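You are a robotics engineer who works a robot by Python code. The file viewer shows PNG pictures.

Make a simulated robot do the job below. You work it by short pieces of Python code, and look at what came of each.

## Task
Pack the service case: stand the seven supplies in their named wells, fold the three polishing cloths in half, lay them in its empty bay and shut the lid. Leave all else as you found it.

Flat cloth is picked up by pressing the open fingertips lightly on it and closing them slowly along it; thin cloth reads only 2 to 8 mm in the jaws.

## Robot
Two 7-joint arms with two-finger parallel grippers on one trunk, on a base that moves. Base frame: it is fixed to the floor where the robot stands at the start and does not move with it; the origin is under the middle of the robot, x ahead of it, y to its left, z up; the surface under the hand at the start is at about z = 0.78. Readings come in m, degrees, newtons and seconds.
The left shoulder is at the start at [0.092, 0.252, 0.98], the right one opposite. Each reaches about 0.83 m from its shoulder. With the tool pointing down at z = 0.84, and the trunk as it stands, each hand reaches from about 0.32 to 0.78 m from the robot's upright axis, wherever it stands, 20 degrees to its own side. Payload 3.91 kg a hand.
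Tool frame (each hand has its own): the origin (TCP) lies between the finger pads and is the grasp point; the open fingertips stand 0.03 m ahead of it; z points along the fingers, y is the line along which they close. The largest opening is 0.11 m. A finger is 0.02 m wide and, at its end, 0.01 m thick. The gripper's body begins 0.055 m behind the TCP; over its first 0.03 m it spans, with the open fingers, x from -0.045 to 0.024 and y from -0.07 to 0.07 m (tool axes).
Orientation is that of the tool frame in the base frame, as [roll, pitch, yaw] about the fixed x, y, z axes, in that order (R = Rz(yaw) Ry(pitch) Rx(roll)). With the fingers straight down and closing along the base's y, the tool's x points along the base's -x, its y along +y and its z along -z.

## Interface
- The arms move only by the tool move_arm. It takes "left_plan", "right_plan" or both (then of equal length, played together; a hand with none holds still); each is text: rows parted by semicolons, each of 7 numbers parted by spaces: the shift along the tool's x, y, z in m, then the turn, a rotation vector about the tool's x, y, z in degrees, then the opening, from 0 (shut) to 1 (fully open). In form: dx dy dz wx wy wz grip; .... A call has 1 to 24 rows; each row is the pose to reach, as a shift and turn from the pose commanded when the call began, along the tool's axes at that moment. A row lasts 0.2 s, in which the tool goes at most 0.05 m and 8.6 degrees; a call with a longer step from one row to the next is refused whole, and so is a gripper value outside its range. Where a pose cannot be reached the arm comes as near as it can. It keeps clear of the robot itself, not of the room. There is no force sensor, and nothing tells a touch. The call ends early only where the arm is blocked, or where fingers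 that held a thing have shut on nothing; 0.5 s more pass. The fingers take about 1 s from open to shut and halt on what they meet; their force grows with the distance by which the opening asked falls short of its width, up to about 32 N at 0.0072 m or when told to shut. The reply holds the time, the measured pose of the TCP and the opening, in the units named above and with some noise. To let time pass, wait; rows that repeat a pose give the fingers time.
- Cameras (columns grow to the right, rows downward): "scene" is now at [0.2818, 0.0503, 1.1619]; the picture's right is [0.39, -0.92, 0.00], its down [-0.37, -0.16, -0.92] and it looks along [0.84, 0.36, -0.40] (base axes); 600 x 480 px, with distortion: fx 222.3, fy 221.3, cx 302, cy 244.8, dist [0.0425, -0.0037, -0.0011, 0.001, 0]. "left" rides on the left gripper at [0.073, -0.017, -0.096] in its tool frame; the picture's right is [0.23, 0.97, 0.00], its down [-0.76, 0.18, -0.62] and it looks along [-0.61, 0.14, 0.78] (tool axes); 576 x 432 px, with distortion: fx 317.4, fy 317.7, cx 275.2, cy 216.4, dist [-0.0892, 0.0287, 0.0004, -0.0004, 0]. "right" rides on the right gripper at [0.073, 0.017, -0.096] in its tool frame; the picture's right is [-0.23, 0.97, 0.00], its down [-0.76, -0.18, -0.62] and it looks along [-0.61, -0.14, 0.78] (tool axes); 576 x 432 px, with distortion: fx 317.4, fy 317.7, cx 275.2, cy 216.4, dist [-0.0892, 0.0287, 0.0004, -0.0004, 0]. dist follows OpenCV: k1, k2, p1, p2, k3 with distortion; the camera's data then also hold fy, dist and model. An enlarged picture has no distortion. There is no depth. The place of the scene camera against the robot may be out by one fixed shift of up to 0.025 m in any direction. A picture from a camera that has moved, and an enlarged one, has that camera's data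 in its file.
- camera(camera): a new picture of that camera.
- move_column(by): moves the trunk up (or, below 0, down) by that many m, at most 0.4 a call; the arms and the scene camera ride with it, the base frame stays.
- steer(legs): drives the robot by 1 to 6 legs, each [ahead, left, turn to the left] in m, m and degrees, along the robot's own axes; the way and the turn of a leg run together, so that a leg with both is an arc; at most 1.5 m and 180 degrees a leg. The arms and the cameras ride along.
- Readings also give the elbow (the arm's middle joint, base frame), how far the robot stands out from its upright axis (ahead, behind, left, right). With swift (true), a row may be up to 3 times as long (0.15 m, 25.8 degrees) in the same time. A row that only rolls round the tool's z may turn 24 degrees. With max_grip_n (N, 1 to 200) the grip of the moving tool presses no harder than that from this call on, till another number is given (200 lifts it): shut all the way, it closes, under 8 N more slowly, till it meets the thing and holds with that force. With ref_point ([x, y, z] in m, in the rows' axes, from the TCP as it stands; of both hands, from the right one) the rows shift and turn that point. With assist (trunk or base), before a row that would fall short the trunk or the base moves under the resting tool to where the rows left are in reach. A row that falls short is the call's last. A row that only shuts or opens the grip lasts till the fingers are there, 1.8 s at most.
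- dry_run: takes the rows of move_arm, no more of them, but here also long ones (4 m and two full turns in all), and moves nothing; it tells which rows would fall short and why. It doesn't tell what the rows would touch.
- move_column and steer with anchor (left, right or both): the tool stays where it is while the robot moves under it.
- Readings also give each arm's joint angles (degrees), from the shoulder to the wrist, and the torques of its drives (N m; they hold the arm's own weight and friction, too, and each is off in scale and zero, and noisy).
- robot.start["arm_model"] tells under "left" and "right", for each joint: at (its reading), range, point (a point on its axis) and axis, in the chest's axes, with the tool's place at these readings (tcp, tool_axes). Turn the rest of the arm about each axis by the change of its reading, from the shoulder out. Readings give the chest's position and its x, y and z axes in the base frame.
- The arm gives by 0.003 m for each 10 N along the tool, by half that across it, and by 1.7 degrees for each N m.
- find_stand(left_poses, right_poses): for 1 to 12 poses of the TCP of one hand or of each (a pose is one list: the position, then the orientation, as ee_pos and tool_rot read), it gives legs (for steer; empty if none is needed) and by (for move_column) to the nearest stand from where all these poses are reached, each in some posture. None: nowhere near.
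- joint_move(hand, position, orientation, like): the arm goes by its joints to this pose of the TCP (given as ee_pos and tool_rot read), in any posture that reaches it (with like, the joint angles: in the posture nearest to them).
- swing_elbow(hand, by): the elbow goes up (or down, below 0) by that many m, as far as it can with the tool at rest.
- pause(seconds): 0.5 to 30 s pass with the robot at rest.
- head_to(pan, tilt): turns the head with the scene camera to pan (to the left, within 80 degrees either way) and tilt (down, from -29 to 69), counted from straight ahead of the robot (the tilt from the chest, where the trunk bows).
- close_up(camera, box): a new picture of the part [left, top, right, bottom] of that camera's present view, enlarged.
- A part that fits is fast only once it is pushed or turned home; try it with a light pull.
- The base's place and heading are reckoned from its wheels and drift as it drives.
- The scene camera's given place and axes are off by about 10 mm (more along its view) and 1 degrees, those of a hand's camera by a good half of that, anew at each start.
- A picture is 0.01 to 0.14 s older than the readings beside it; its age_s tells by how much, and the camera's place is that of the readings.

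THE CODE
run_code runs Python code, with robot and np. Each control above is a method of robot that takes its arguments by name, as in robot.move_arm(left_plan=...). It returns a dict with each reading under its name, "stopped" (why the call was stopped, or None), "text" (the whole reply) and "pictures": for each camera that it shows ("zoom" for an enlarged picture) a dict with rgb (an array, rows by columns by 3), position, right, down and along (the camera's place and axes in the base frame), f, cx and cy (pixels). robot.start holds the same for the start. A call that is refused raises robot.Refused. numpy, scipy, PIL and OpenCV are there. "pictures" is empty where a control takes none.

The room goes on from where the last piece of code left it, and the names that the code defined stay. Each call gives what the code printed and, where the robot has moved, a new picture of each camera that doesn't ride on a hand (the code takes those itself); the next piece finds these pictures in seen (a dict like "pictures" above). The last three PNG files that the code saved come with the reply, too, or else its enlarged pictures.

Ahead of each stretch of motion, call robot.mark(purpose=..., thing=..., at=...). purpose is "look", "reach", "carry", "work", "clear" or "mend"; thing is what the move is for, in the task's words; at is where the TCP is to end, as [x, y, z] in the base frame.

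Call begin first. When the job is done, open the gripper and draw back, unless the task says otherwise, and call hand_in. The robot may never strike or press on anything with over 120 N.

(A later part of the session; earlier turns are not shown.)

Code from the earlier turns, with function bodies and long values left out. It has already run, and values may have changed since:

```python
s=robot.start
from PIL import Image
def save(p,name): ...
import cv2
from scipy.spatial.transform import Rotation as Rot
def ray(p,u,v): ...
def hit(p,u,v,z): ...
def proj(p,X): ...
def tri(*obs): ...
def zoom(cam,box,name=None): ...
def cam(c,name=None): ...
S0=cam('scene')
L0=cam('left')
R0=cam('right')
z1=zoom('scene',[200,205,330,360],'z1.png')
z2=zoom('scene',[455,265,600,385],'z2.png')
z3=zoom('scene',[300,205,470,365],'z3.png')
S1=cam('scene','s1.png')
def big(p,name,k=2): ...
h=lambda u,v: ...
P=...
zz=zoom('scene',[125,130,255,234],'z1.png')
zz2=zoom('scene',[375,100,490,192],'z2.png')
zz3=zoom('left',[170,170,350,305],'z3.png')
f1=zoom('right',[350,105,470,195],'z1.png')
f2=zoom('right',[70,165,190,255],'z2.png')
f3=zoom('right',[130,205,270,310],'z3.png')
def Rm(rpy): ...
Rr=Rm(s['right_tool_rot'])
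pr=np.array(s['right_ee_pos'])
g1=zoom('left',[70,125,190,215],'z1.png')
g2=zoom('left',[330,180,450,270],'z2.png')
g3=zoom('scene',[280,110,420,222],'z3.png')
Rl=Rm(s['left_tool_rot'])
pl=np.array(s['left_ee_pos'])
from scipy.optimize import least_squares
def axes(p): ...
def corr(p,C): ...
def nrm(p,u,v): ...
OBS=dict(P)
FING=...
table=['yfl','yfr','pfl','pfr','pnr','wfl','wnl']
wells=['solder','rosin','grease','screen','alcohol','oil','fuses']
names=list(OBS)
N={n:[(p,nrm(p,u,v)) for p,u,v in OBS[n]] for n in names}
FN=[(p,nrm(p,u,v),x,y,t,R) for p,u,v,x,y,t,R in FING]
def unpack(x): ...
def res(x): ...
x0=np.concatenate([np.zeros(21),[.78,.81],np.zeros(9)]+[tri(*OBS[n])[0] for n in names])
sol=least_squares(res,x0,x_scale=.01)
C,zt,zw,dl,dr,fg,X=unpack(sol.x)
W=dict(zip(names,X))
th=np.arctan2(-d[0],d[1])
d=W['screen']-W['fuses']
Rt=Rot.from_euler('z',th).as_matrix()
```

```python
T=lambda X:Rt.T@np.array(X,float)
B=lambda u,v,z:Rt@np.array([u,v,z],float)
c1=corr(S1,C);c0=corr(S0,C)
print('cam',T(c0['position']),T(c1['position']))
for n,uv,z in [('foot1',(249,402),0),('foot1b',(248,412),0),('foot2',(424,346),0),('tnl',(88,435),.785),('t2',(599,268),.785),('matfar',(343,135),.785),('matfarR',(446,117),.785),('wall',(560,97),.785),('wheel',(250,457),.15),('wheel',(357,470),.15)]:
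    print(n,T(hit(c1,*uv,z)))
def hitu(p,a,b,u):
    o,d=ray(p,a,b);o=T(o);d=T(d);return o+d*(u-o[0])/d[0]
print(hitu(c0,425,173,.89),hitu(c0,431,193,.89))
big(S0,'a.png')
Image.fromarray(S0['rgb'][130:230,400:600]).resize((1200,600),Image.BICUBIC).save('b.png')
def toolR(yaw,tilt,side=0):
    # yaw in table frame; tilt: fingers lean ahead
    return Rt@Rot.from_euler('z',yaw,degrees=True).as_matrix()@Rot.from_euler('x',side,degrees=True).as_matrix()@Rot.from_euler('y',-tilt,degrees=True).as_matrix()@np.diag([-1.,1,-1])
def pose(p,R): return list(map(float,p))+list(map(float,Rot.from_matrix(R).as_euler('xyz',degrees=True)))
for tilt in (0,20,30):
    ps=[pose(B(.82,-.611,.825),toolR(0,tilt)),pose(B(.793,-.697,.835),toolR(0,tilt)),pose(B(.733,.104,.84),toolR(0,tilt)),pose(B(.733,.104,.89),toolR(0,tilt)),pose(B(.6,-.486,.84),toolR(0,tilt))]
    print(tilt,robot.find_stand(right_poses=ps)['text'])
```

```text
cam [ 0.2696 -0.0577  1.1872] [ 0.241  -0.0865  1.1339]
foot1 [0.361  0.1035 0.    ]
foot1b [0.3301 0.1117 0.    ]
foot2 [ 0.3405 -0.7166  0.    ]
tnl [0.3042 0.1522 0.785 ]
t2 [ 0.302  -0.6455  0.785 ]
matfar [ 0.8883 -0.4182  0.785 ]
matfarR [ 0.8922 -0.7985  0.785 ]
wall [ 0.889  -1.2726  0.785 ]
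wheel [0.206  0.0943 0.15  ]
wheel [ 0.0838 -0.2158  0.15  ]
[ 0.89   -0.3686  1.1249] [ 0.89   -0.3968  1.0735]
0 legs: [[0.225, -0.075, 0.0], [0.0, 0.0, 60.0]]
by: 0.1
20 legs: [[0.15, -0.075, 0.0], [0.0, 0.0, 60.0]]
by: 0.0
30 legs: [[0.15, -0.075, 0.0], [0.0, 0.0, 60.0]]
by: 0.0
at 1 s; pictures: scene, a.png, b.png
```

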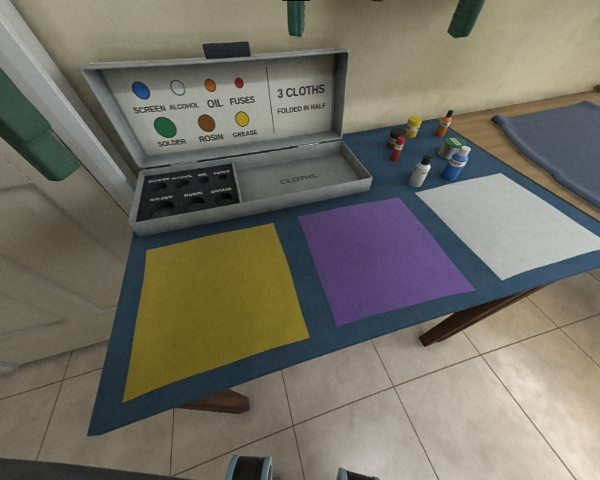

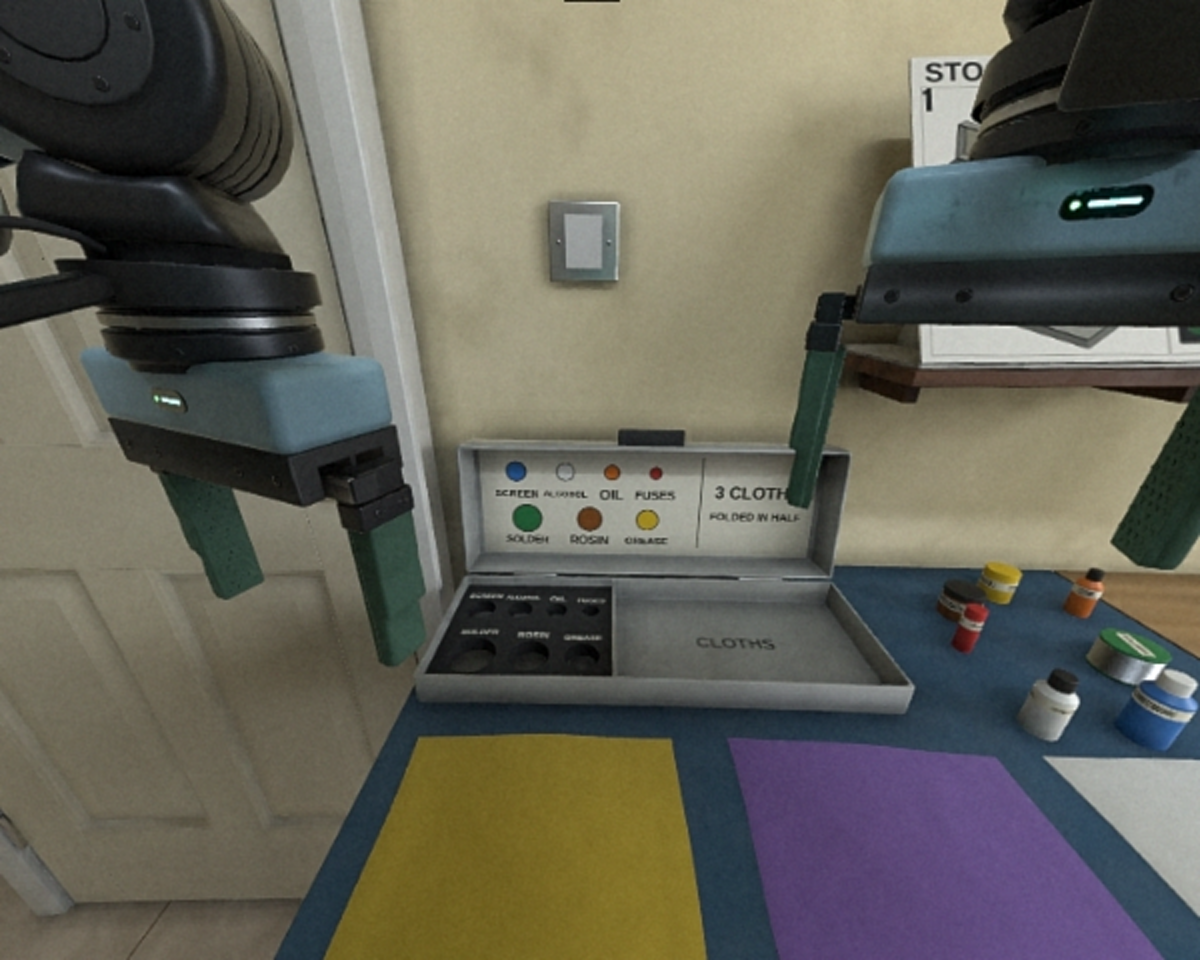

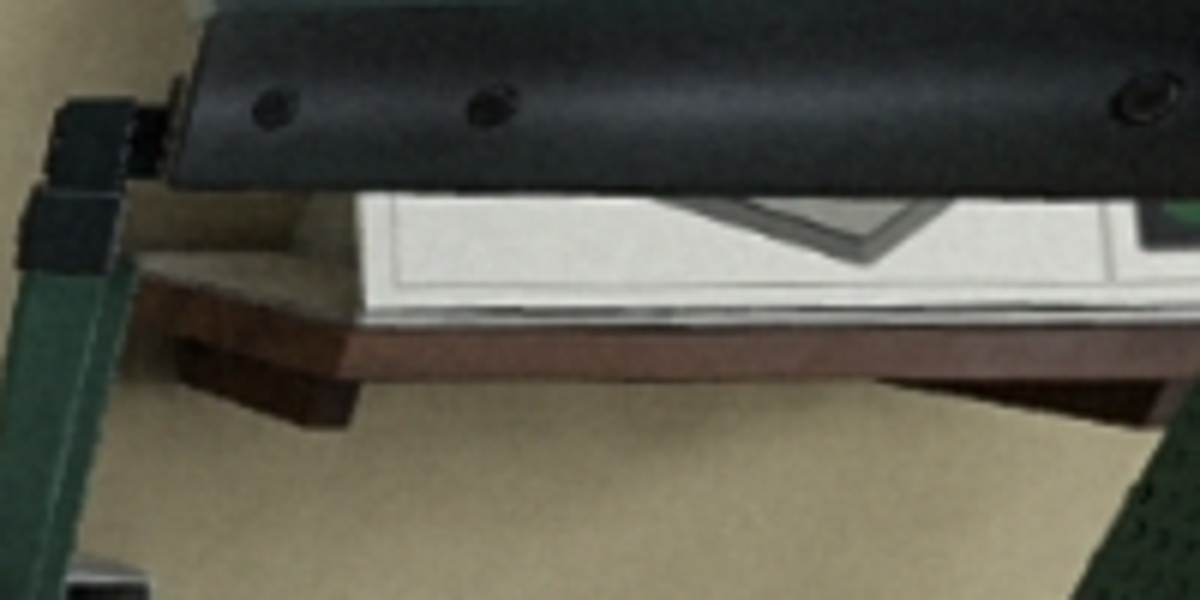

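```python
AM=s['arm_model']
def fk(hand,q,pts=False):
    m=AM[hand];R=np.eye(3);t=np.zeros(3);out=[]
    for i in range(7):
        a=np.array(m['axis'][i]);a=a/np.linalg.norm(a);p=np.array(m['point'][i])
        out.append(R@p+t)
        Ri=Rot.from_rotvec(a*np.radians(q[i]-m['at'][i])).as_matrix()
        t=t+R@(p-Ri@p);R=R@Ri
    P_=R@np.array(m['tcp'])+t;RR=R@np.array(m['tool_axes']).T
    return (P_,RR,out) if pts else (P_,RR)
chp=np.array(s['chest position']);chR=np.array(s['chest axes']).T
p_,R_=fk('right',s['right_joint angles']);print(chp+chR@p_,chR@R_)
def chest_at(u,v,hd,dz=0):
    Rb=Rt@Rot.from_euler('z',hd,degrees=True).as_matrix()
    return B(u,v,0)+Rb@(chp-np.array([.003,0,-dz])),Rb@chR
def ik(hand,p,R,q0,ch):
    cp,cR=ch;pc=cR.T@(p-cp);Rc=cR.T@R;rg=np.array(AM[hand]['range'])
    mid=rg.mean(1);half=(rg[:,1]-rg[:,0])/2
    def f(q):
        a,b=fk(hand,q)
        return np.r_[(a-pc)*1000,Rot.from_matrix(Rc.T@b).as_rotvec()*200,(q-q0)*.002,((q-mid)/half)**5*.3]
    so=least_squares(f,np.clip(q0,rg[:,0]+.1,rg[:,1]-.1),bounds=(rg[:,0],rg[:,1]))
    a,b,o=fk(hand,so.x,True)
    return so.x,np.linalg.norm(so.fun[:6]),T(cp+cR@o[3])
for st in [(.08,-.14,28),(.06,-.13,22)]:
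    ch=chest_at(*st);q=np.array(s['right_joint angles'],float);print(st)
    for u,v,z,yaw in [(.6,-.486,.84,-15),(.733,.054,.845,25),(.6,-.58,.84,-25),(.733,.104,.845,25),(.733,.104,.89,25),(.793,-.697,.84,-25),(.82,-.611,.84,-20),(.655,.094,.84,20)]:
        q,e,el=ik('right',B(u,v,z),toolR(yaw,30),q,ch);print(u,v,q.round(),round(e,1),el)
```

```text
[ 0.495  -0.0132  1.1263] [[-1.      0.004  -0.003 ]
 [ 0.004   1.      0.0002]
 [ 0.003   0.0002 -1.    ]]
(0.08, -0.14, 28)
0.6 -0.486 [ 130.  124.  -86.  141. -112.   80. -119.] 0.0 [ 0.2696 -0.6547  0.974 ]
0.733 0.054 [ 131.   28.  -91.   89. -114.   78. -114.] 0.0 [ 0.6091 -0.2924  1.0017]
0.6 -0.58 [ 123.  132.  -84.  130. -110.   73. -125.] 0.0 [ 0.226  -0.6506  0.9954]
0.733 0.104 [ 131.   19.  -91.   78. -113.   77. -115.] 0.0 [ 0.6007 -0.2412  1.0022]
0.733 0.104 [ 135.   19.  -90.   77. -109.   80. -117.] 0.0 [ 0.5974 -0.2397  1.0283]
0.793 -0.697 [ 121.  102.  -81.   74. -103.   66. -152.] 0.0 [ 0.3997 -0.6313  0.9882]
0.82 -0.611 [ 114.   97.  -75.   82. -106.   68. -144.] 0.0 [ 0.4252 -0.6199  0.9902]
0.655 0.094 [ 132.   20.  -92.   94. -115.   85.  -96.] 0.0 [ 0.6011 -0.2451  1.0076]
(0.06, -0.13, 22)
0.6 -0.486 [ 129.  111.  -86.  135. -113.   80. -117.] 0.0 [ 0.2754 -0.6622  0.9782]
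0.733 0.054 [ 131.   19.  -91.   78. -112.   75. -121.] 0.0 [ 0.5672 -0.2842  1.0008]
0.6 -0.58 [ 120.  118.  -81.  125. -111.   73. -122.] 0.0 [ 0.2313 -0.6638  0.9998]
0.733 0.104 [ 130.   10.  -90.   66. -112.   74. -124.] 0.0 [ 0.5553 -0.2307  0.9991]
0.733 0.104 [ 135.    9.  -90.   64. -108.   77. -126.] 0.0 [ 0.5518 -0.2284  1.0259]
0.793 -0.697 [ 126.   88.  -84.   65. -105.   67. -154.] 0.0 [ 0.4011 -0.6213  0.9821]
0.82 -0.611 [ 124.   83.  -82.   72. -108.   69. -147.] 0.0 [ 0.4243 -0.6069  0.9803]
0.655 0.094 [ 132.   13.  -92.   85. -114.   81. -103.] 0.0 [ 0.5593 -0.2471  1.0073]
at 1 s; pictures: none, as the robot has not moved
```

```python
ST={}
def upd(r,show=False):
    for k,v in r.items():
        if k not in('pictures','text'):ST[k]=v
    if r.get('stopped'):print('STOPPED',r['stopped'])
    if show:print(r['text'])
    return r
upd(s)
def leg_to(u,v,hd):
    x,y,h0=ST['robot x, y, heading'];tgt=B(u,v,0)[:2]-np.array([x,y])
    a=np.radians(h0);d=np.array([[np.cos(a),np.sin(a)],[-np.sin(a),np.cos(a)]])@tgt
    t=th+np.radians(hd)-a
    V=np.array([[np.sin(t)/t,-(1-np.cos(t))/t],[(1-np.cos(t))/t,np.sin(t)/t]]) if abs(t)>1e-4 else np.eye(2)
    l=np.linalg.solve(V,d);return [float(l[0]),float(l[1]),float(np.degrees(t))]
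lg=leg_to(.06,-.14,24);print(lg)
robot.mark(purpose="reach",thing="the seven supplies",at=B(.52,.05,1.126).tolist())
r=upd(robot.steer(legs=[lg]),True)
r=upd(robot.head_to(pan=-42,tilt=30))
x,y,h0=ST['robot x, y, heading'];print(T([x,y,0]),h0-np.degrees(th))
def tag(p,c):
    p['cam']=c
    if c!='scene':p['tool']=(np.array(ST[c+'_ee_pos']),Rm(ST[c+'_tool_rot']))
    p['base']=tuple(ST['robot x, y, heading']);return p
def cam(c,name=None):
    r=upd(robot.camera(camera=c));p=tag(r['pictures'][c],c)
    if name: save(p,name)
    return p
def zoom(c,box,name=None):
    r=upd(robot.close_up(camera=c,box=[int(round(b)) for b in box]));p=tag(r['pictures']['zoom'],c)
    if name: save(p,name)
    return p
S2=cam('scene');R2=cam('right','r.png')
```

```text
[0.05773369706286511, -0.14321270480799309, 47.15146595821648]
time: 4.0
left_ee_pos: [0.1692, 0.3566, 1.0592]
left_tool_rot: [-179.9, 0.5, -132.4]
left_opening: 0.1101
left_joint angles: [23.6, 132.9, 46.6, 114.8, 138.6, -92.5, 49.1]
left_joint torques: [8.24, 7.38, 4.95, -5.03, 0.02, 0.0, 0.0]
left_elbow: [-0.138, 0.344, 1.211]
right_ee_pos: [0.4483, 0.2538, 1.1264]
right_tool_rot: [180.0, -0.1, -132.6]
right_opening: 0.1101
right_joint angles: [165.1, 5.7, -87.2, 63.0, -57.0, 111.7, -115.0]
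right_joint torques: [16.38, 3.59, 5.96, -3.06, 0.04, -0.01, 0.04]
right_elbow: [0.5321, -0.0139, 1.188]
trunk travel left (down, up): [-0.238, 0.276]
robot x, y, heading: [0.1039, -0.1029, 47.7]
stands out: [0.55, 0.32, 0.56, 0.33]
chest position: [0.1563, -0.0472, 0.9918]
chest axes: [[0.5388, 0.5923, -0.5991], [-0.7398, 0.6728, -0.0001], [0.403, 0.4433, 0.8007]]
head pan, tilt: [5.0, 52.0]
[ 0.0555 -0.1354  0.    ] 24.64853404178353
at 6 s; pictures: scene, r.png
```

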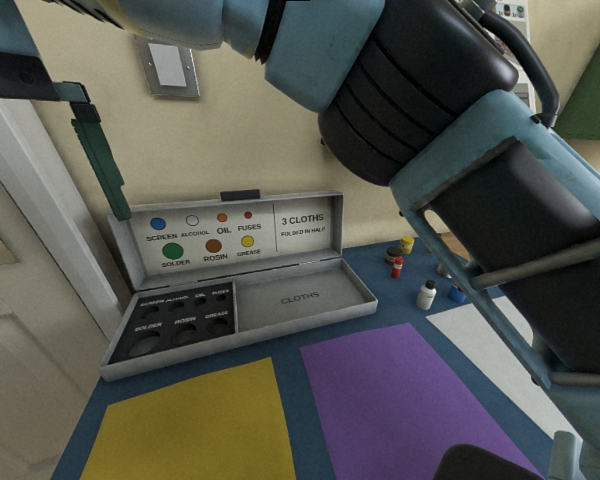

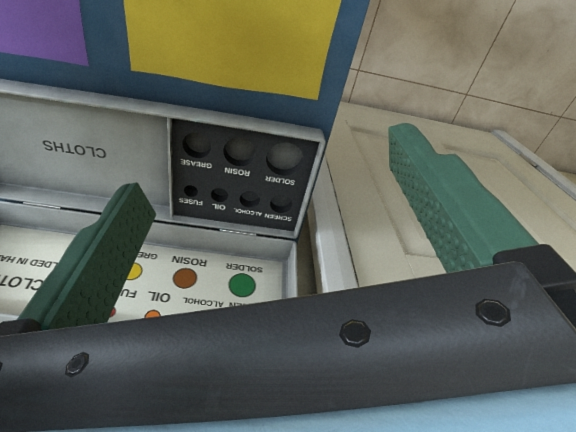

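```python
w_r=zoom('right',[165,110,335,238],'z1.png')
w_s=zoom('scene',[105,272,245,384],'z2.png')
i_s=zoom('scene',[375,222,495,318],'z3.png')
for p in (w_r,w_s):
    q=corr(p,C)
    print({n:proj(q,W[n]).round() for n in wells})
```

```text
{'solder': array([384., 173.]), 'rosin': array([233., 148.]), 'grease': array([ 89., 124.]), 'screen': array([371., 322.]), 'alcohol': array([267., 307.]), 'oil': array([167., 291.]), 'fuses': array([ 70., 276.])}
{'solder': array([186., 291.]), 'rosin': array([350., 255.]), 'grease': array([489., 226.]), 'screen': array([210., 163.]), 'alcohol': array([319., 142.]), 'oil': array([417., 125.]), 'fuses': array([505., 109.])}
at 6 s; pictures: z1.png, z2.png, z3.png
```

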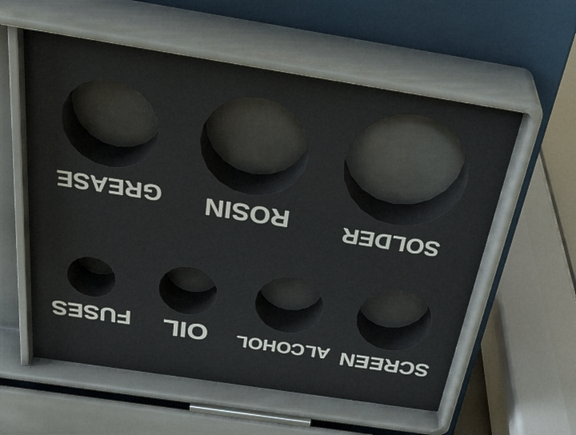

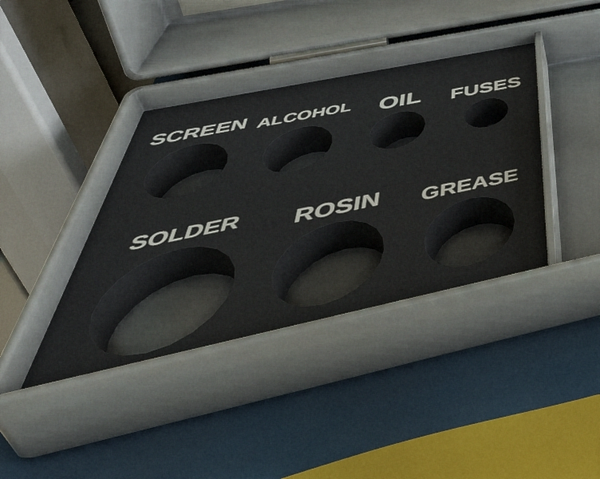

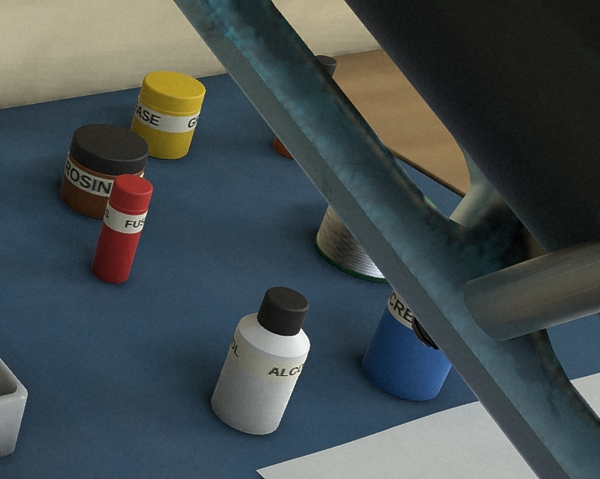

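```python
from scipy.ndimage import map_coordinates,gaussian_filter
def projs(p,X):
    X=np.atleast_2d(X)-np.array(p['position']);c=np.c_[X@p['right'],X@p['down'],X@p['along']]
    x=c[:,0]/c[:,2];y=c[:,1]/c[:,2]
    if p.get('dist') is not None:
        k1,k2,p1,p2,k3=p['dist'];r2=x*x+y*y;k=1+k1*r2+k2*r2**2+k3*r2**3
        x,y=x*k+2*p1*x*y+p2*(r2+2*x*x),y*k+p1*(r2+2*y*y)+2*p2*x*y
    return np.c_[p['cx']+p['f']*x,p['cy']+p.get('fy',p['f'])*y]
def circ(c,r,a): return np.c_[c[0]+r*np.cos(a),c[1]+r*np.sin(a),np.full(len(a),c[2])]
from scipy.optimize import minimize
def fitcirc(q,c,r,a=None,fixr=False,rng=.002):
    if a is None:a=np.linspace(0,2*np.pi,120,endpoint=False)
    g=np.log(gaussian_filter(q['rgb'].astype(float).mean(2),1.0)+8)
    def sc(x):
        cc=[x[0],x[1],c[2]];rr=r if fixr else x[2]
        A=projs(q,circ(cc,rr,a));Bq=projs(q,circ(cc,rr*1.01,a));t=np.gradient(A,axis=0);n=np.c_[t[:,1],-t[:,0]];n/=np.linalg.norm(n,axis=1)[:,None]
        v=lambda Z:map_coordinates(g,[Z[:,1],Z[:,0]],order=1,mode='nearest')
        return -np.mean(np.sqrt(np.abs(v(A+1.2*n)-v(A-1.2*n))+.01))
    gs=np.linspace(-rng,rng,9)
    best=min(([c[0]+i,c[1]+j,r+k] for i in gs for j in gs for k in ([0] if fixr else np.linspace(-.002,.002,9))),key=sc)
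    o=minimize(sc,best,method='Nelder-Mead',options=dict(initial_simplex=np.vstack([best,np.array(best)+np.eye(3)*.0003]),xatol=1e-5,fatol=1e-5))
    return np.array([o.x[0],o.x[1],c[2]]),(r if fixr else o.x[2]),-o.fun
def draw(q,curves,name,k=1):
    im=np.ascontiguousarray(cv2.resize(q['rgb'],None,fx=k,fy=k,interpolation=cv2.INTER_CUBIC))
    for X in curves:
        for a in projs(q,X):
            if np.all(np.abs(a)<5000):cv2.circle(im,tuple(int(round(b)) for b in (a+.5)*k-.5),1 if k>1 else 0,(255,60,255),-1)
    Image.fromarray(im).save(name)
aa=np.linspace(0,2*np.pi,40)
WR=dict(solder=.028,rosin=.024,grease=.021,screen=.019,alcohol=.017,oil=.0145,fuses=.012)
init={'w_r':(w_r,dict(solder=(405,170),rosin=(254,146),grease=(111,122),screen=(394,319),alcohol=(289,305),oil=(188,290),fuses=(91,276))),
'w_s':(w_s,dict(solder=(164,298),rosin=(328,262),grease=(469,231),screen=(187,170),alcohol=(298,148),oil=(397,129),fuses=(486,112)))}
for nm,p in (('z1',z1),('zz',zz),('zz3',zz3)):
    init[nm]=(p,{n:[o[1:] for o in OBS[n] if o[0] is p][0] for n in wells})
WOBS={n:[] for n in wells}
for nm,(p,dd) in init.items():
    q=corr(p,C);cur=[];out=[]
    for n,uv in dd.items():
        c,r,sc=fitcirc(q,hit(q,*uv,.8104),WR[n]);cur.append(circ(c,r,aa));out.append((n,round(r*1000,1)))
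        WOBS[n].append((p,*proj(q,c)))
    print(nm,out);draw(q,cur,nm+'_f.png') if nm in('w_r','w_s','zz3') else None
```

```text
w_r [('solder', np.float64(24.7)), ('rosin', np.float64(22.3)), ('grease', np.float64(19.7)), ('screen', np.float64(17.4)), ('alcohol', np.float64(15.6)), ('oil', np.float64(13.1)), ('fuses', np.float64(10.7))]
w_s [('solder', np.float64(26.6)), ('rosin', np.float64(22.6)), ('grease', np.float64(19.4)), ('screen', np.float64(17.4)), ('alcohol', np.float64(15.4)), ('oil', np.float64(13.0)), ('fuses', np.float64(10.6))]
z1 [('solder', np.float64(26.5)), ('rosin', np.float64(22.1)), ('grease', np.float64(19.2)), ('screen', np.float64(17.4)), ('alcohol', np.float64(15.3)), ('oil', np.float64(12.9)), ('fuses', np.float64(10.5))]
zz [('solder', np.float64(26.5)), ('rosin', np.float64(22.7)), ('grease', np.float64(19.3)), ('screen', np.float64(17.3)), ('alcohol', np.float64(15.4)), ('oil', np.float64(13.0)), ('fuses', np.float64(10.6))]
zz3 [('solder', np.float64(26.4)), ('rosin', np.float64(22.5)), ('grease', np.float64(19.4)), ('screen', np.float64(17.3)), ('alcohol', np.float64(15.4)), ('oil', np.float64(13.0)), ('fuses', np.float64(10.5))]
at 6 s; pictures: w_r_f.png, w_s_f.png, zz3_f.png
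```

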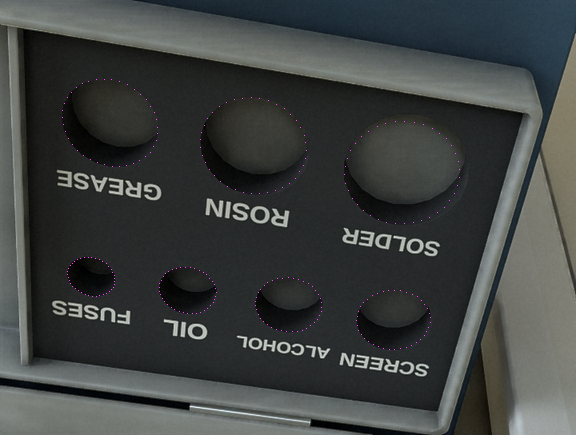

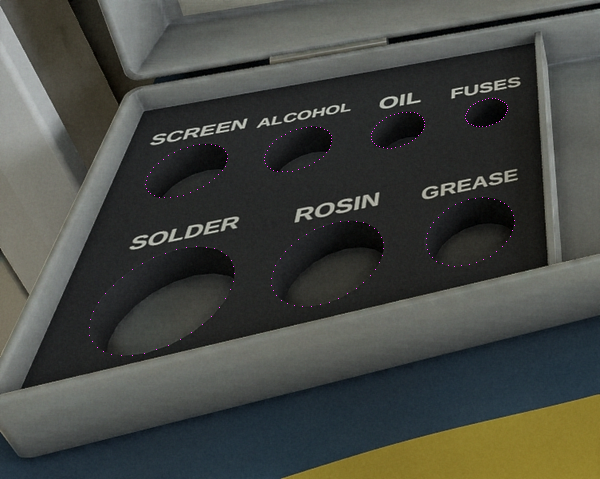

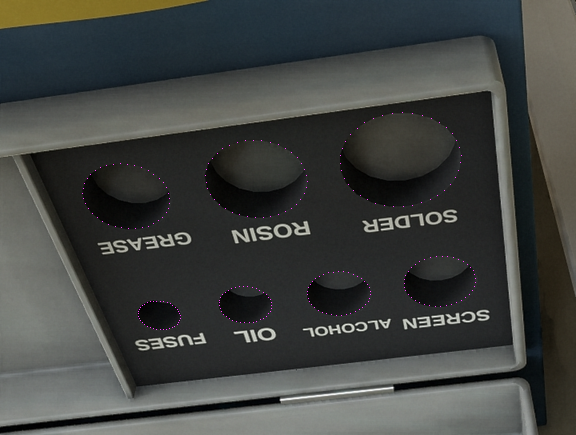

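```python
WR=dict(solder=.0265,rosin=.0225,grease=.0194,screen=.0174,alcohol=.0154,oil=.013,fuses=.0105)
q=corr(w_r,C);c,r,_=fitcirc(q,hit(q,406,169,.8104),.0266,fixr=True,rng=.0008);WOBS['solder'][0]=(w_r,*proj(q,c));print(WOBS['solder'][0][1:])
for p in (S0,S1,z1,z2,z3,zz,zz2,g3,L0,zz3,g1,g2,R0,f1,f2,f3): p['base']=(0.0031,0,-0.1);p['stand']=0
for p in (L0,zz3,g1,g2):p['tool']=(pl,Rl)
for p in (R0,f1,f2,f3):p['tool']=(pr,Rr)
for p in (S2,R2,w_r,w_s,i_s):p['stand']=1
STAND=1
_tag=tag
def tag(p,c):
    p=_tag(p,c);p['stand']=STAND;return p
for n in wells: OBS[n]=WOBS[n]+[o for o in OBS[n] if o[0] is R0]
OBS['hingeL']+=[(w_r,311,423),(w_s,270,60)][::-1][:0]
OBS['hingeL']=[(z1,339,255),(zz,329,146),(zz3,280,401),(R0,*h(1069,331)),(w_r,189,409),(w_s,387,42)]
OBS['t_alc']+=[(i_s,287,298)];OBS['t_fus']+=[(i_s,133,183)];OBS['t_ros']+=[(i_s,111,139)];OBS['t_gre']+=[(i_s,173,83)]
OBS['wfl']+=[(i_s,256,470)];OBS['cfr']+=[(i_s,28,391)]
OBS['yfl']+=[(R2,318.5,99.5),(S2,107,406)];OBS['yfr']+=[(R2,131,70.5),(S2,270.5,357.5)];OBS['pfl']+=[(R2,87,66),(S2,299.5,347)];OBS['pfr']+=[(S2,409.5,323)]
Rz=lambda a:np.array([[np.cos(a),-np.sin(a),0],[np.sin(a),np.cos(a),0],[0,0,1]])
def corr(p,C):
    c=C[p['cam']];A=axes(p);q=dict(p)
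    o=np.array(p['position'])+A@c[:3]+(Rz(np.radians(p['base'][2]))@c[6:9] if len(c)>6 else 0)
    A=A@Rot.from_rotvec(c[3:6]).as_matrix()
    so=C.get('stand%d'%p['stand'])
    if so is not None:
        R=Rz(so[2]);o=R@o+np.array([so[0],so[1],0]);A=R@A
    q['position']=o;q['right'],q['down'],q['along']=A.T
    return q
def bundle(ref,stands,X0=None,sig_tool=.0015):
    names=list(OBS);N={n:[(p,nrm(p,u,v)) for p,u,v in OBS[n]] for n in names}
    pics={id(p):p for n in names for p,_ in N[n]};pics.update({id(f[0]):f[0] for f in FN})
    key=lambda p:(p['cam'],)+tuple(np.round(p['tool'][0],2))
    keys=sorted({key(p) for p in pics.values() if p['cam']!='scene'})
    oth=[k for k in stands if k!=ref];n0=26+3*len(oth);n1=n0+3*len(keys)
    def unp(x):
        C=dict(scene=x[:9],left=x[9:15],right=x[15:21])
        for i,k in enumerate(oth):C['stand%d'%k]=x[26+3*i:29+3*i]
        return C,x[21],x[22],x[23:26],dict(zip(keys,x[n0:n1].reshape(-1,3))),x[n1:].reshape(-1,3)
    def res(x):
        C,zt,zw,fg,D,X=unp(x);r=[];ca={}
        for i,p in pics.items():
            q=corr(p,C);ca[i]=(q['position']+(D[key(p)] if p['cam']!='scene' else 0),np.array([q['right'],q['down'],q['along']]))
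        for n,Xp in zip(names,X):
            for p,nn in N[n]:
                o,A=ca[id(p)];c=A@(Xp-o);r+=list((c[:2]/c[2]-nn)*p['f']/(1.2 if p['f']>400 else .7))
            if n in table:r.append((Xp[2]-zt)/.001)
            if n in wells:r.append((Xp[2]-zw)/.0002)
        C0={k:C[k] for k in('left','right')}
        for p,nn,a,b,t,R in FN:
            q=corr(p,C0);c=np.array([q['right'],q['down'],q['along']])@(t+R@np.array([a+fg[0]*np.sign(a),b+fg[1]*np.sign(b),.03+fg[2]])-q['position'])
            r+=list((c[:2]/c[2]-nn)*p['f']/4)
        r+=list(C['scene'][:3]/.007)+list(C['scene'][3:6]/.012)+list(C['scene'][6:]/.012)
        for k in('left','right'):r+=list(C[k][:3]/.004)+list(C[k][3:6]/.007)
        r+=list(x[26:n0]/.02)+list(x[n0:n1]/sig_tool)+list(fg/.0007)+[(zt-.78)/.015]
        return np.array(r)
    x0=np.concatenate([C['scene'],C['left'],C['right'],[.788,.81],np.zeros(n1-23)]+[W[n] if n in W else tri(*[(corr(p,C),u,v) for p,u,v in OBS[n]])[0] for n in names])
    so=least_squares(res,x0,x_scale=.01,loss='soft_l1',max_nfev=25)
    Cn,zt,zw,fg,D,X=unp(so.x);print('rms',np.sqrt(np.mean(so.fun**2)),zt,zw,fg);print(Cn);print(D)
    return Cn,dict(zip(names,X)),zt,zw
C,W,zt,zw=bundle(1,[0,1])
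d=W['screen']-W['fuses'];th=np.arctan2(-d[0],d[1]);print(np.degrees(th));d=W['hingeL']-W['hingeR'];print(np.degrees(np.arctan2(-d[0],d[1])))
Rt=Rz(th)
for n in W:print(n,T(W[n]))
```

```text
(np.float64(406.00585864449954), np.float64(171.61262955606188))
rms 0.5565504080755621 0.7914856889043282 0.8133185695190762 [-0.0002  0.0003 -0.0002]
{'scene': array([-0.0041, -0.0001, -0.0124, -0.002 , -0.0119, -0.0187,  0.0019,
        0.0032,  0.0216]), 'left': array([ 0.0068, -0.0062,  0.0003,  0.0037,  0.0089, -0.0043]), 'right': array([ 0.0061, -0.0036,  0.0056, -0.0034, -0.0044,  0.0048]), 'stand0': array([-0.0034, -0.0002,  0.0128])}
{('left', np.float64(0.38), np.float64(0.26), np.float64(1.06)): array([-0.0016, -0.    ,  0.0009]), ('right', np.float64(0.45), np.float64(0.25), np.float64(1.13)): array([-0.    ,  0.0001, -0.0011]), ('right', np.float64(0.5), np.float64(-0.01), np.float64(1.13)): array([ 0.0014, -0.0001, -0.0002])}
23.984785134394436
23.993371191672296
yfl [0.5677 0.1213 0.7918]
yfr [ 0.5705 -0.1236  0.7908]
pfl [ 0.5726 -0.1786  0.7915]
pfr [ 0.5641 -0.4219  0.7914]
pnr [ 0.3195 -0.4122  0.7916]
wfl [ 0.5676 -0.4656  0.7915]
wnl [ 0.3222 -0.467   0.7917]
grease [ 0.6517 -0.0319  0.8133]
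rosin [0.6518 0.0278 0.8133]
fuses [ 0.73   -0.0387  0.8133]
oil [0.73   0.0052 0.8133]
cfr [ 0.6118 -0.3705  0.8236]
solder [0.6521 0.0926 0.8133]
alcohol [0.73   0.052  0.8133]
screen [0.73   0.1017 0.8133]
t_alc [ 0.5975 -0.4857  0.8603]
t_scr [ 0.596  -0.579   0.8645]
t_sol [ 0.6785 -0.6428  0.8296]
t_fus [ 0.7062 -0.4918  0.8502]
t_ros [ 0.7751 -0.5343  0.8298]
t_gre [ 0.8188 -0.6146  0.8336]
t_oil [ 0.7868 -0.6966  0.8553]
hingeL [0.789  0.012  0.8277]
hingeR [ 0.789  -0.243   0.8266]
lidTL [0.8189 0.1369 1.0053]
lidTR [ 0.8167 -0.3675  1.0054]
latchL [ 0.8346 -0.0718  1.0251]
latchR [ 0.8346 -0.158   1.0255]
at 6 s; pictures: none, as the robot has not moved
```

```python
ZT=.790
def cylpts(q,c,r,z0,z1,n=25,arc=True,sides=(1,1)):
    o=q['position'];b=np.arctan2(o[1]-c[1],o[0]-c[0]);dl=np.arccos(r/np.hypot(o[0]-c[0],o[1]-c[1]));out=[]
    zs=np.linspace(z0+.002,z1,n//2)
    for sgn,on in zip((-1,1),sides):
        if on:out.append(np.c_[np.full(len(zs),c[0]+r*np.cos(b+sgn*dl)),np.full(len(zs),c[1]+r*np.sin(b+sgn*dl)),zs])
    if arc:out.append(circ([c[0],c[1],z0],r,np.linspace(b-dl,b+dl,n)))
    return out
def escore(q,curves,dd=1.2):
    if 'g' not in q:q['g']=[np.log(gaussian_filter(q['rgb'][...,k].astype(float),1.)+10) for k in range(3)]
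    sc=[]
    for X in curves:
        A=projs(q,X);t=np.gradient(A,axis=0);n=np.c_[t[:,1],-t[:,0]];n/=np.linalg.norm(n,axis=1)[:,None]
        v=lambda Z:np.array([map_coordinates(g,[Z[:,1],Z[:,0]],order=1,mode='nearest') for g in q['g']])
        sc+=list(np.sqrt(np.linalg.norm(v(A+dd*n)-v(A-dd*n),axis=0)+.01))
    return np.mean(sc)
def search(f,x0,rng,n=7):
    import itertools
    best=max((np.array(x0)+np.array(d) for d in itertools.product(*[np.linspace(-a,a,n) for a in rng])),key=f)
    o=minimize(lambda x:-f(x),best,method='Nelder-Mead',options=dict(initial_simplex=np.vstack([best,best+np.diag(rng)/n]),xatol=1e-5,fatol=1e-5))
    return o.x,-o.fun
TN=dict(alcohol='t_alc',screen='t_scr',solder='t_sol',fuses='t_fus',rosin='t_ros',grease='t_gre',oil='t_oil')
OB={}
for nm,p in (('zz2',zz2),('z2',z2),('i_s',i_s),('f3',f3)):
    q=corr(p,C);cur=[]
    for n,t in TN.items():
        if nm=='i_s' and n in('oil','solder','screen') or nm=='f3' and n in('oil','grease','rosin'):continue
        x,sc=search(lambda x:escore(q,cylpts(q,x,x[2],ZT,ZT+.028)),[W[t][0],W[t][1],WR[n]-.002],[.004,.004,.002])
        cur+=cylpts(q,x,x[2],ZT,ZT+.028);print(nm,n,T([x[0],x[1],0])[:2],round(x[2]*1000,1),round(sc,2),T(W[t]))
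        OB.setdefault(n,[]).append(x)
    if nm in('zz2','i_s','f3'):draw(q,cur,nm+'_f.png')
for p in (w_r,w_s,zz3):
    q=corr(p,C);o=q['position']
    for n in('solder','rosin'):
        b=np.arctan2(W[n][1]-o[1],W[n][0]-o[0]);a=np.linspace(b-.8,b+.8,30)
        print(n,search(lambda x:escore(q,[circ([W[n][0],W[n][1],x[0]],WR[n],a)]),[.795],[.008],n=33))
```

```text
zz2 alcohol [ 0.5999 -0.4887] 14.9 1.0 [ 0.5975 -0.4857  0.8603]
zz2 screen [ 0.5975 -0.581 ] 16.7 0.65 [ 0.596  -0.579   0.8645]
zz2 solder [ 0.6793 -0.6444] 25.8 0.65 [ 0.6785 -0.6428  0.8296]
zz2 fuses [ 0.7078 -0.4938] 9.6 0.81 [ 0.7062 -0.4918  0.8502]
zz2 rosin [ 0.7708 -0.5333] 22.5 0.77 [ 0.7751 -0.5343  0.8298]
zz2 grease [ 0.8165 -0.6125] 18.9 0.72 [ 0.8188 -0.6146  0.8336]
zz2 oil [ 0.7837 -0.694 ] 12.0 0.83 [ 0.7868 -0.6966  0.8553]
z2 alcohol [ 0.5997 -0.4886] 14.9 1.01 [ 0.5975 -0.4857  0.8603]
z2 screen [ 0.5974 -0.5807] 16.7 0.66 [ 0.596  -0.579   0.8645]
z2 solder [ 0.6801 -0.6433] 24.6 0.74 [ 0.6785 -0.6428  0.8296]
z2 fuses [ 0.7081 -0.494 ] 9.6 0.82 [ 0.7062 -0.4918  0.8502]
z2 rosin [ 0.7718 -0.5322] 21.7 0.57 [ 0.7751 -0.5343  0.8298]
z2 grease [ 0.8163 -0.6124] 19.0 0.71 [ 0.8188 -0.6146  0.8336]
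z2 oil [ 0.7839 -0.6939] 12.1 0.82 [ 0.7868 -0.6966  0.8553]
i_s alcohol [ 0.5993 -0.4883] 14.9 1.01 [ 0.5975 -0.4857  0.8603]
i_s fuses [ 0.7078 -0.4939] 9.7 0.82 [ 0.7062 -0.4918  0.8502]
i_s rosin [ 0.7717 -0.5324] 21.8 0.57 [ 0.7751 -0.5343  0.8298]
i_s grease [ 0.8155 -0.6119] 19.0 0.72 [ 0.8188 -0.6146  0.8336]
f3 alcohol [ 0.5978 -0.4882] 15.0 1.0 [ 0.5975 -0.4857  0.8603]
f3 screen [ 0.5941 -0.5783] 16.6 0.62 [ 0.596  -0.579   0.8645]
f3 solder [ 0.6799 -0.6468] 25.1 1.12 [ 0.6785 -0.6428  0.8296]
f3 fuses [ 0.7063 -0.4935] 9.8 0.79 [ 0.7062 -0.4918  0.8502]
solder (array([0.7961]), np.float64(0.9572347165840505))
rosin (array([0.7965]), np.float64(0.9643287439540803))
solder (array([0.7949]), np.float64(0.910929968207676))
rosin (array([0.7953]), np.float64(0.8820322998669006))
solder (array([0.796]), np.float64(0.9432345661192607))
rosin (array([0.7962]), np.float64(1.0508132875745402))
at 6 s; pictures: zz2_f.png, i_s_f.png, f3_f.png
```

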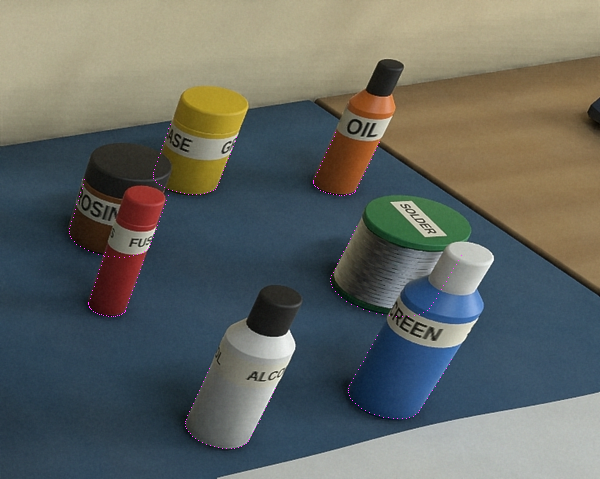

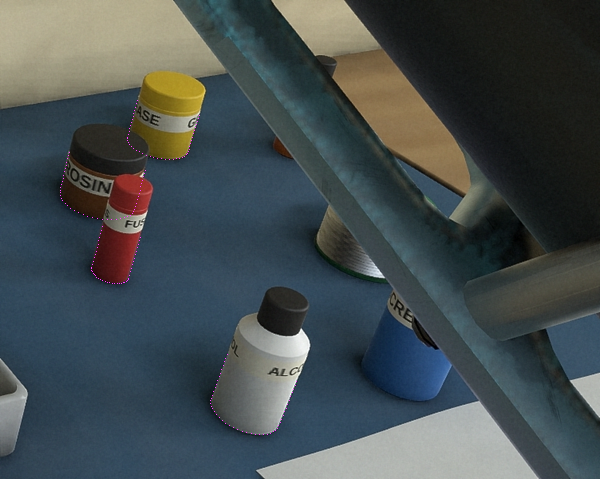

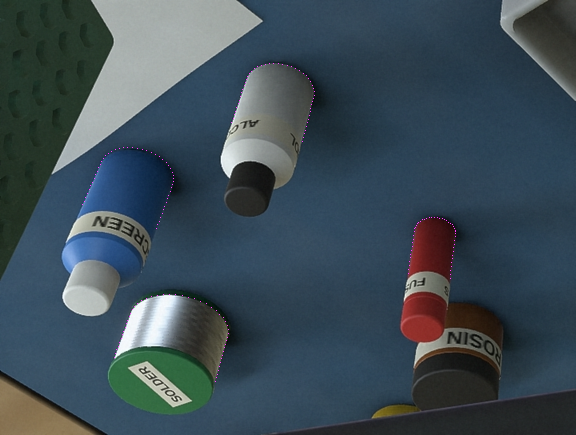

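```python
from scipy.spatial.transform import Slerp
from scipy.interpolate import PchipInterpolator
q=corr(w_r,C)
for uv in [(520,112),(437,411),(33,357),(24,32)]:print('foam',T(hit(q,*uv,zw)))
print('div',T(tri((q,26,365),(corr(w_s,C),538,32),(corr(zz3,C),133,398),(corr(zz,C),488,139))[0]))
print('rimFL',T(tri((q,542,113),(corr(zz3,C),505,84),(corr(zz,C),18,432))[0]))
ITEM={n:dict(xy=np.mean([o[:2] for o in OB[n]],0),r=r_,h=h_) for n,r_,h_ in [('screen',.0166,.074),('alcohol',.0148,.069),('oil',.012,.064),('fuses',.0096,.059),('solder',.0257,.039),('rosin',.0217,.041),('grease',.0188,.043)]}
def meas(hd): return np.array(ST[hd+'_ee_pos']),Rm(ST[hd+'_tool_rot'])
CMD={hd:[*meas(hd),1.0] for hd in('left','right')}
def ang(A,Bm): return np.degrees(Rot.from_matrix(A.T@Bm).magnitude())
def spline(hd,wps,rad=.04):
    # wps: (pos,R,opening m); corners rounded; returns dense samples
    Ps=[CMD[hd][0]]+[np.array(w[0],float) for w in wps];Rs=[CMD[hd][1]]+[w[1] for w in wps];Gs=[CMD[hd][2]]+[w[2]/.11 for w in wps]
    L=np.array([max(np.linalg.norm(Ps[i+1]-Ps[i]),ang(Rs[i],Rs[i+1])*.0058,1e-4) for i in range(len(wps))]);t=np.r_[0,np.cumsum(L)]
    R0_=Rs[0];rv=[Rot.from_matrix(R0_.T@R).as_rotvec() for R in Rs]
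    Y=np.c_[np.array([T(p) for p in Ps]),rv,Gs]
    return t,Y,R0_
def sample(t,Y,n=400):
    tt=np.linspace(0,t[-1],n);return PchipInterpolator(t,Y)(tt)
def plan(paths,v=.045,v0=.012,v1=.012,acc=.012):
    # paths: {hand: waypoints}; same number of waypoints for both hands
    D={hd:spline(hd,w) for hd,w in paths.items()}
    t=np.r_[0,np.cumsum(np.max([np.diff(d[0]) for d in D.values()],0))]
    Z={hd:sample(t,d[1]) for hd,d in D.items()}
    ds=np.max([np.maximum(np.linalg.norm(np.diff(z[:,:3],axis=0),axis=1),np.degrees(np.linalg.norm(np.diff(z[:,3:6],axis=0),axis=1))*.0058) for z in Z.values()],0)+1e-9
    S_=np.r_[0,np.cumsum(ds)];Lt=S_[-1]
    for n in range(1,200):
        st=np.array([min(v,v0+acc*i,v1+acc*(n-1-i)) for i in range(n)])
        if st.sum()>=Lt:break
    ss=np.cumsum(st)*Lt/st.sum();out={}
    for hd,z in Z.items():
        y=np.array([np.interp(ss,S_,z[:,k]) for k in range(7)]).T
        out[hd]=[(Rt@a[:3],D[hd][2]@Rot.from_rotvec(a[3:6]).as_matrix(),float(np.clip(a[6],0,1))) for a in y]
    return out
def rows(hd,seq):
    p0,R0_,_=CMD[hd]
    return '; '.join(' '.join('%.5f'%x for x in np.r_[R0_.T@(p-p0),Rot.from_matrix(R0_.T@R).as_rotvec(degrees=True),g]) for p,R,g in seq)
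def dry(pl_):
    print(len(list(pl_.values())[0]),'rows');print(robot.dry_run(**{hd+'_plan':rows(hd,q_[:24]) for hd,q_ in pl_.items()})['text'])
def run(pl_,**kw):
    n=len(list(pl_.values())[0]);k=int(np.ceil(n/24));m=int(np.ceil(n/k))
    for i in range(0,n,m):
        r=upd(robot.move_arm(**{hd+'_plan':rows(hd,q_[i:i+m]) for hd,q_ in pl_.items()},**kw))
        for hd,q_ in pl_.items():CMD[hd]=list(q_[i:i+m][-1])
        if r.get('stopped'):
            print(r['text'])
            for hd in pl_:CMD[hd][0],CMD[hd][1]=meas(hd)
            raise RuntimeError('stopped')
    for hd in pl_:
        p,R=meas(hd);print(hd,'t',ST['time'],'at',T(p),'err mm',(T(p-CMD[hd][0])*1000).round(1),'deg',round(ang(R,CMD[hd][1]),2),'open',ST[hd+'_opening'],'q',ST[hd+'_joint angles'],'elbow',T(ST[hd+'_elbow']).round(3))
    return r
def grasp_pose(xy,zb,yaw,hA,s_=.008,tilt=30):
    R=toolR(yaw,tilt);A=np.array([xy[0],xy[1],zb+hA]);return A-R[:,2]*(.03-s_),R
it=ITEM['screen'];gp,gR=grasp_pose(it['xy'],ZT,-20,.041)
pre=gp-gR[:,2]*.045+np.array([0,0,.02])
pl_=plan({'right':[(B(.62,-.28,1.03),toolR(3,20),.085),(pre,gR,.065)]},v=.047)
dry(pl_)
```

```text
foam [0.6179 0.1335 0.8133]
foam [0.7831 0.1342 0.8133]
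foam [ 0.7831 -0.0663  0.8133]
foam [ 0.6189 -0.0658  0.8133]
div [ 0.7848 -0.0683  0.8187]
rimFL [0.6113 0.139  0.8251]
18 rows
every row is in reach
at 6 s; pictures: scene
```

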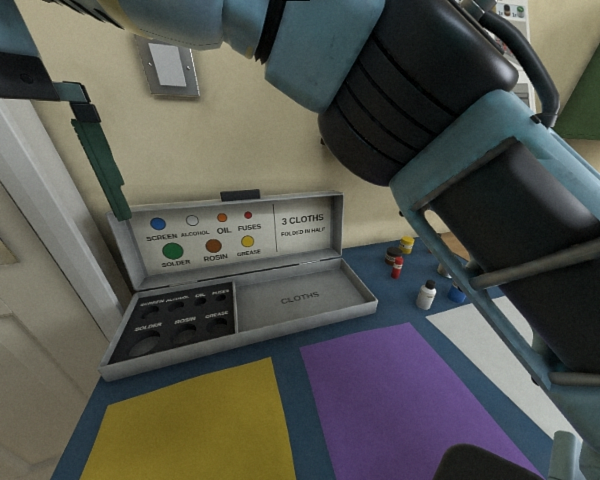

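```python
robot.mark(purpose="reach",thing="screen cleaner bottle",at=gp.tolist())
run(pl_)
a1=cam('right','r.png');S3=cam('scene')
q=corr(a1,C);draw(q,cylpts(q,it['xy'],it['r'],ZT,ZT+.045),'r.png',2)
```

```text
right t 9.6 at [ 0.5639 -0.5687  0.9091] err mm [-0.9 -0.2  0.1] deg 0.34 open 0.0651 q [144.8, 122.1, -80.2, 130.1, -104.4, 95.3, -133.6] elbow [ 0.226 -0.663  0.938]
at 10 s; pictures: scene, r.png
```

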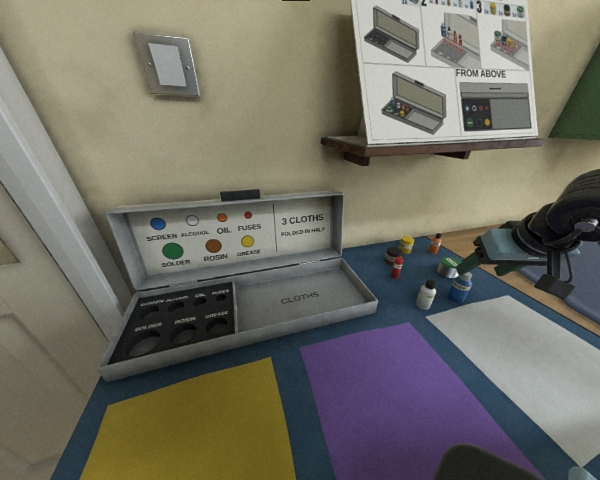

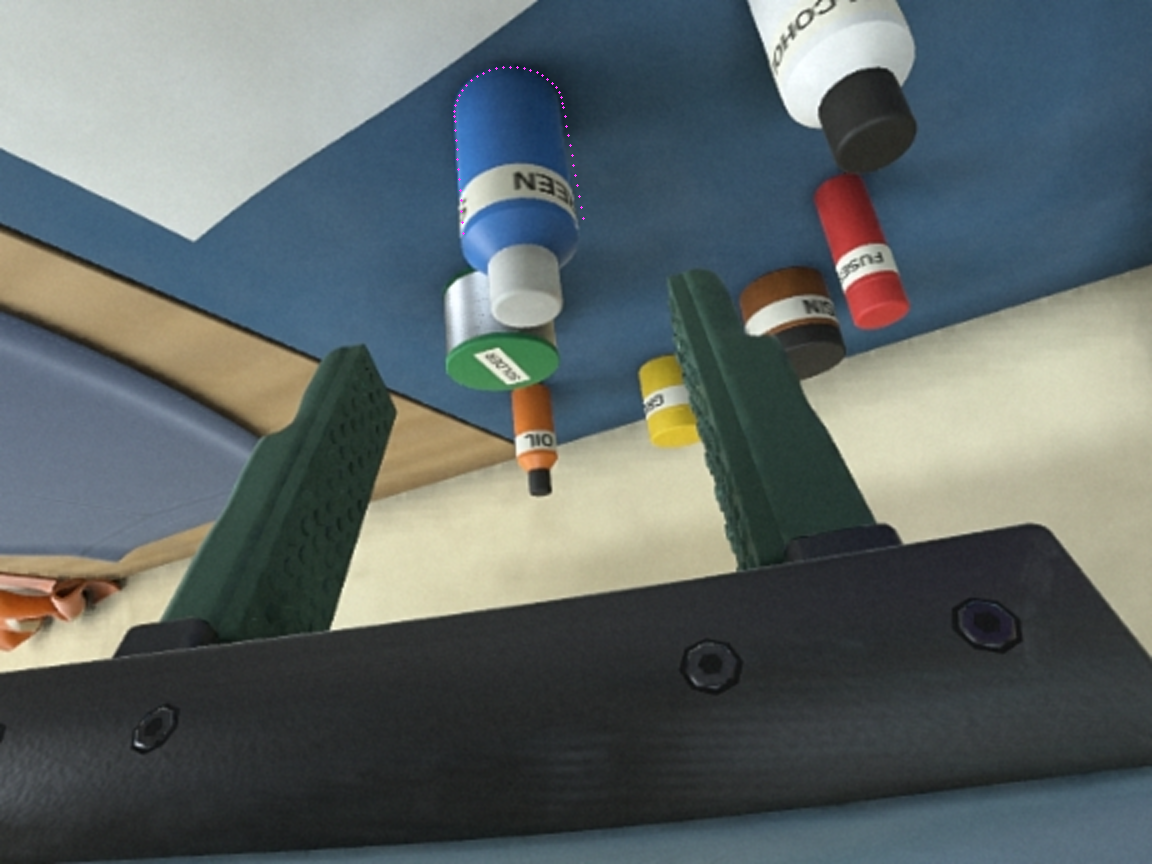

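```python
sh=zoom('scene',[345,0,545,160],'z1.png')
def zoom_at(c,X,w,name=None,C_=None):
    p=LAST[c];q=corr(p,C);A=projs(q,X);m=(A.min(0)+A.max(0))/2;H,Wd=p['rgb'].shape[:2]
    w=min(max(w,(A.max(0)-A.min(0))[0]*1.25,(A.max(0)-A.min(0))[1]*1.25*Wd/H),Wd);hh=w*H/Wd
    l=np.clip(m[0]-w/2,0,Wd-w);t=np.clip(m[1]-hh/2,0,H-hh)
    return zoom(c,[l,t,l+w,t+hh],name)
LAST={'right':a1,'scene':S3}
_cam=cam
def cam(c,name=None):
    LAST[c]=_cam(c,name);return LAST[c]
def bbox(xy,z0,z1,r): return np.vstack([circ([*xy,z],r,aa) for z in (z0,z1)])
a1z=zoom_at('right',bbox(it['xy'],ZT,ZT+.074,.02),120)
q=corr(a1z,C)
x,sc=search(lambda x:escore(q,cylpts(q,x,x[2],ZT,ZT+.034),1.5),[*it['xy'],it['r']],[.003,.003,.001]);print(T([*x[:2],0]),x[2],sc,T([*it['xy'],0]))
draw(q,cylpts(q,x,x[2],ZT,ZT+.034)+[circ([*x[:2],ZT+.074],.0095,aa)],'z2.png')
c3=corr(S3,C);c0=corr(S0,C)
print('shelf corner',T(tri((c3,366,146),(c0,458,184.5))[0]),'bracket',T(tri((c3,365,166),(c0,454,201))[0]),T(tri((c3,465,159),(c0,592,201))[0]))
```

```text
[ 0.5954 -0.5803  0.    ] 0.01594290911933159 0.6796767054545084 [ 0.5963 -0.58    0.    ]
shelf corner [ 0.6469 -0.3062  1.1335] bracket [ 0.7803 -0.395   1.0765] [ 0.7504 -0.6439  1.0832]
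at 10 s; pictures: z1.png, z2.png
```

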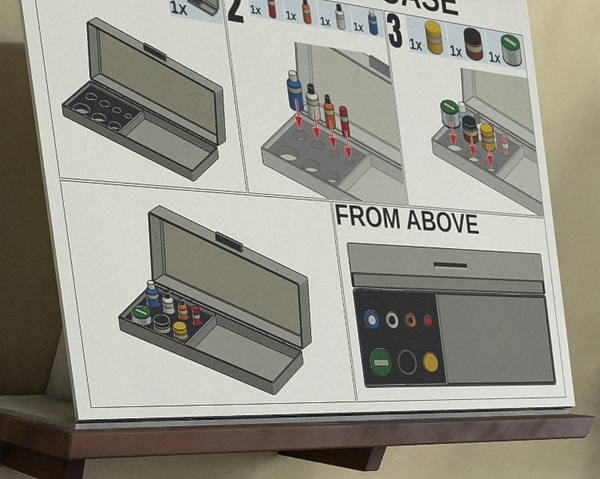

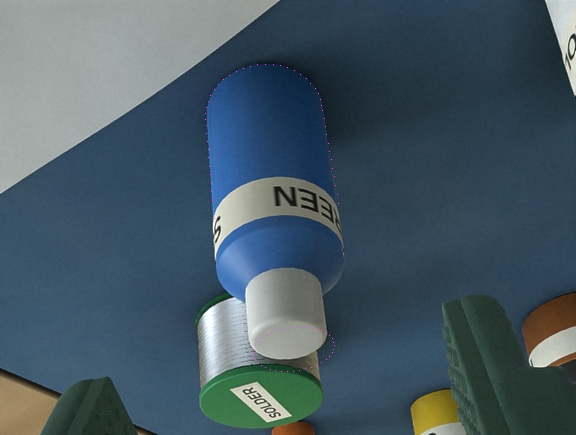

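```python
qs=corr(sh,C)
o,d=ray(qs,68,428);o=T(o);d=T(d);print('shelf front',o+d*(-.365-o[1])/d[1], hitu(c3,321,139,.885))
for n,r_ in dict(screen=.016,alcohol=.014,oil=.0115,fuses=.009,solder=.025,rosin=.021,grease=.018).items():ITEM[n]['r']=r_
it['xy']=x[:2]
gp,gR=grasp_pose(it['xy'],ZT,-20,.040)
run(plan({'right':[(gp,gR,.052)]},v=.03,v0=.012,v1=.008))
a2=cam('right');a2z=zoom_at('right',bbox(it['xy'],ZT,ZT+.074,.025),120)
q=corr(a2z,C)
x2,sc=search(lambda x:escore(q,cylpts(q,x,it['r'],x[2],ZT+.025),1.5),[*it['xy'],ZT],[.003,.003,.003]);print(T(x2),sc)
draw(q,cylpts(q,x2,it['r'],x2[2],ZT+.034),'z2.png')
```

```text
shelf front [ 0.7456 -0.365   1.1205] [ 0.885  -0.3258  1.1241]
right t 10.9 at [ 0.5843 -0.5767  0.849 ] err mm [-0.7 -0.2 -0.1] deg 0.13 open 0.0531 q [144.0, 123.3, -92.7, 128.3, -112.4, 84.7, -133.0] elbow [ 0.221 -0.661  0.933]
[ 0.5978 -0.5826  0.7849] 0.6645556597361875
at 11 s; pictures: scene, z2.png
```

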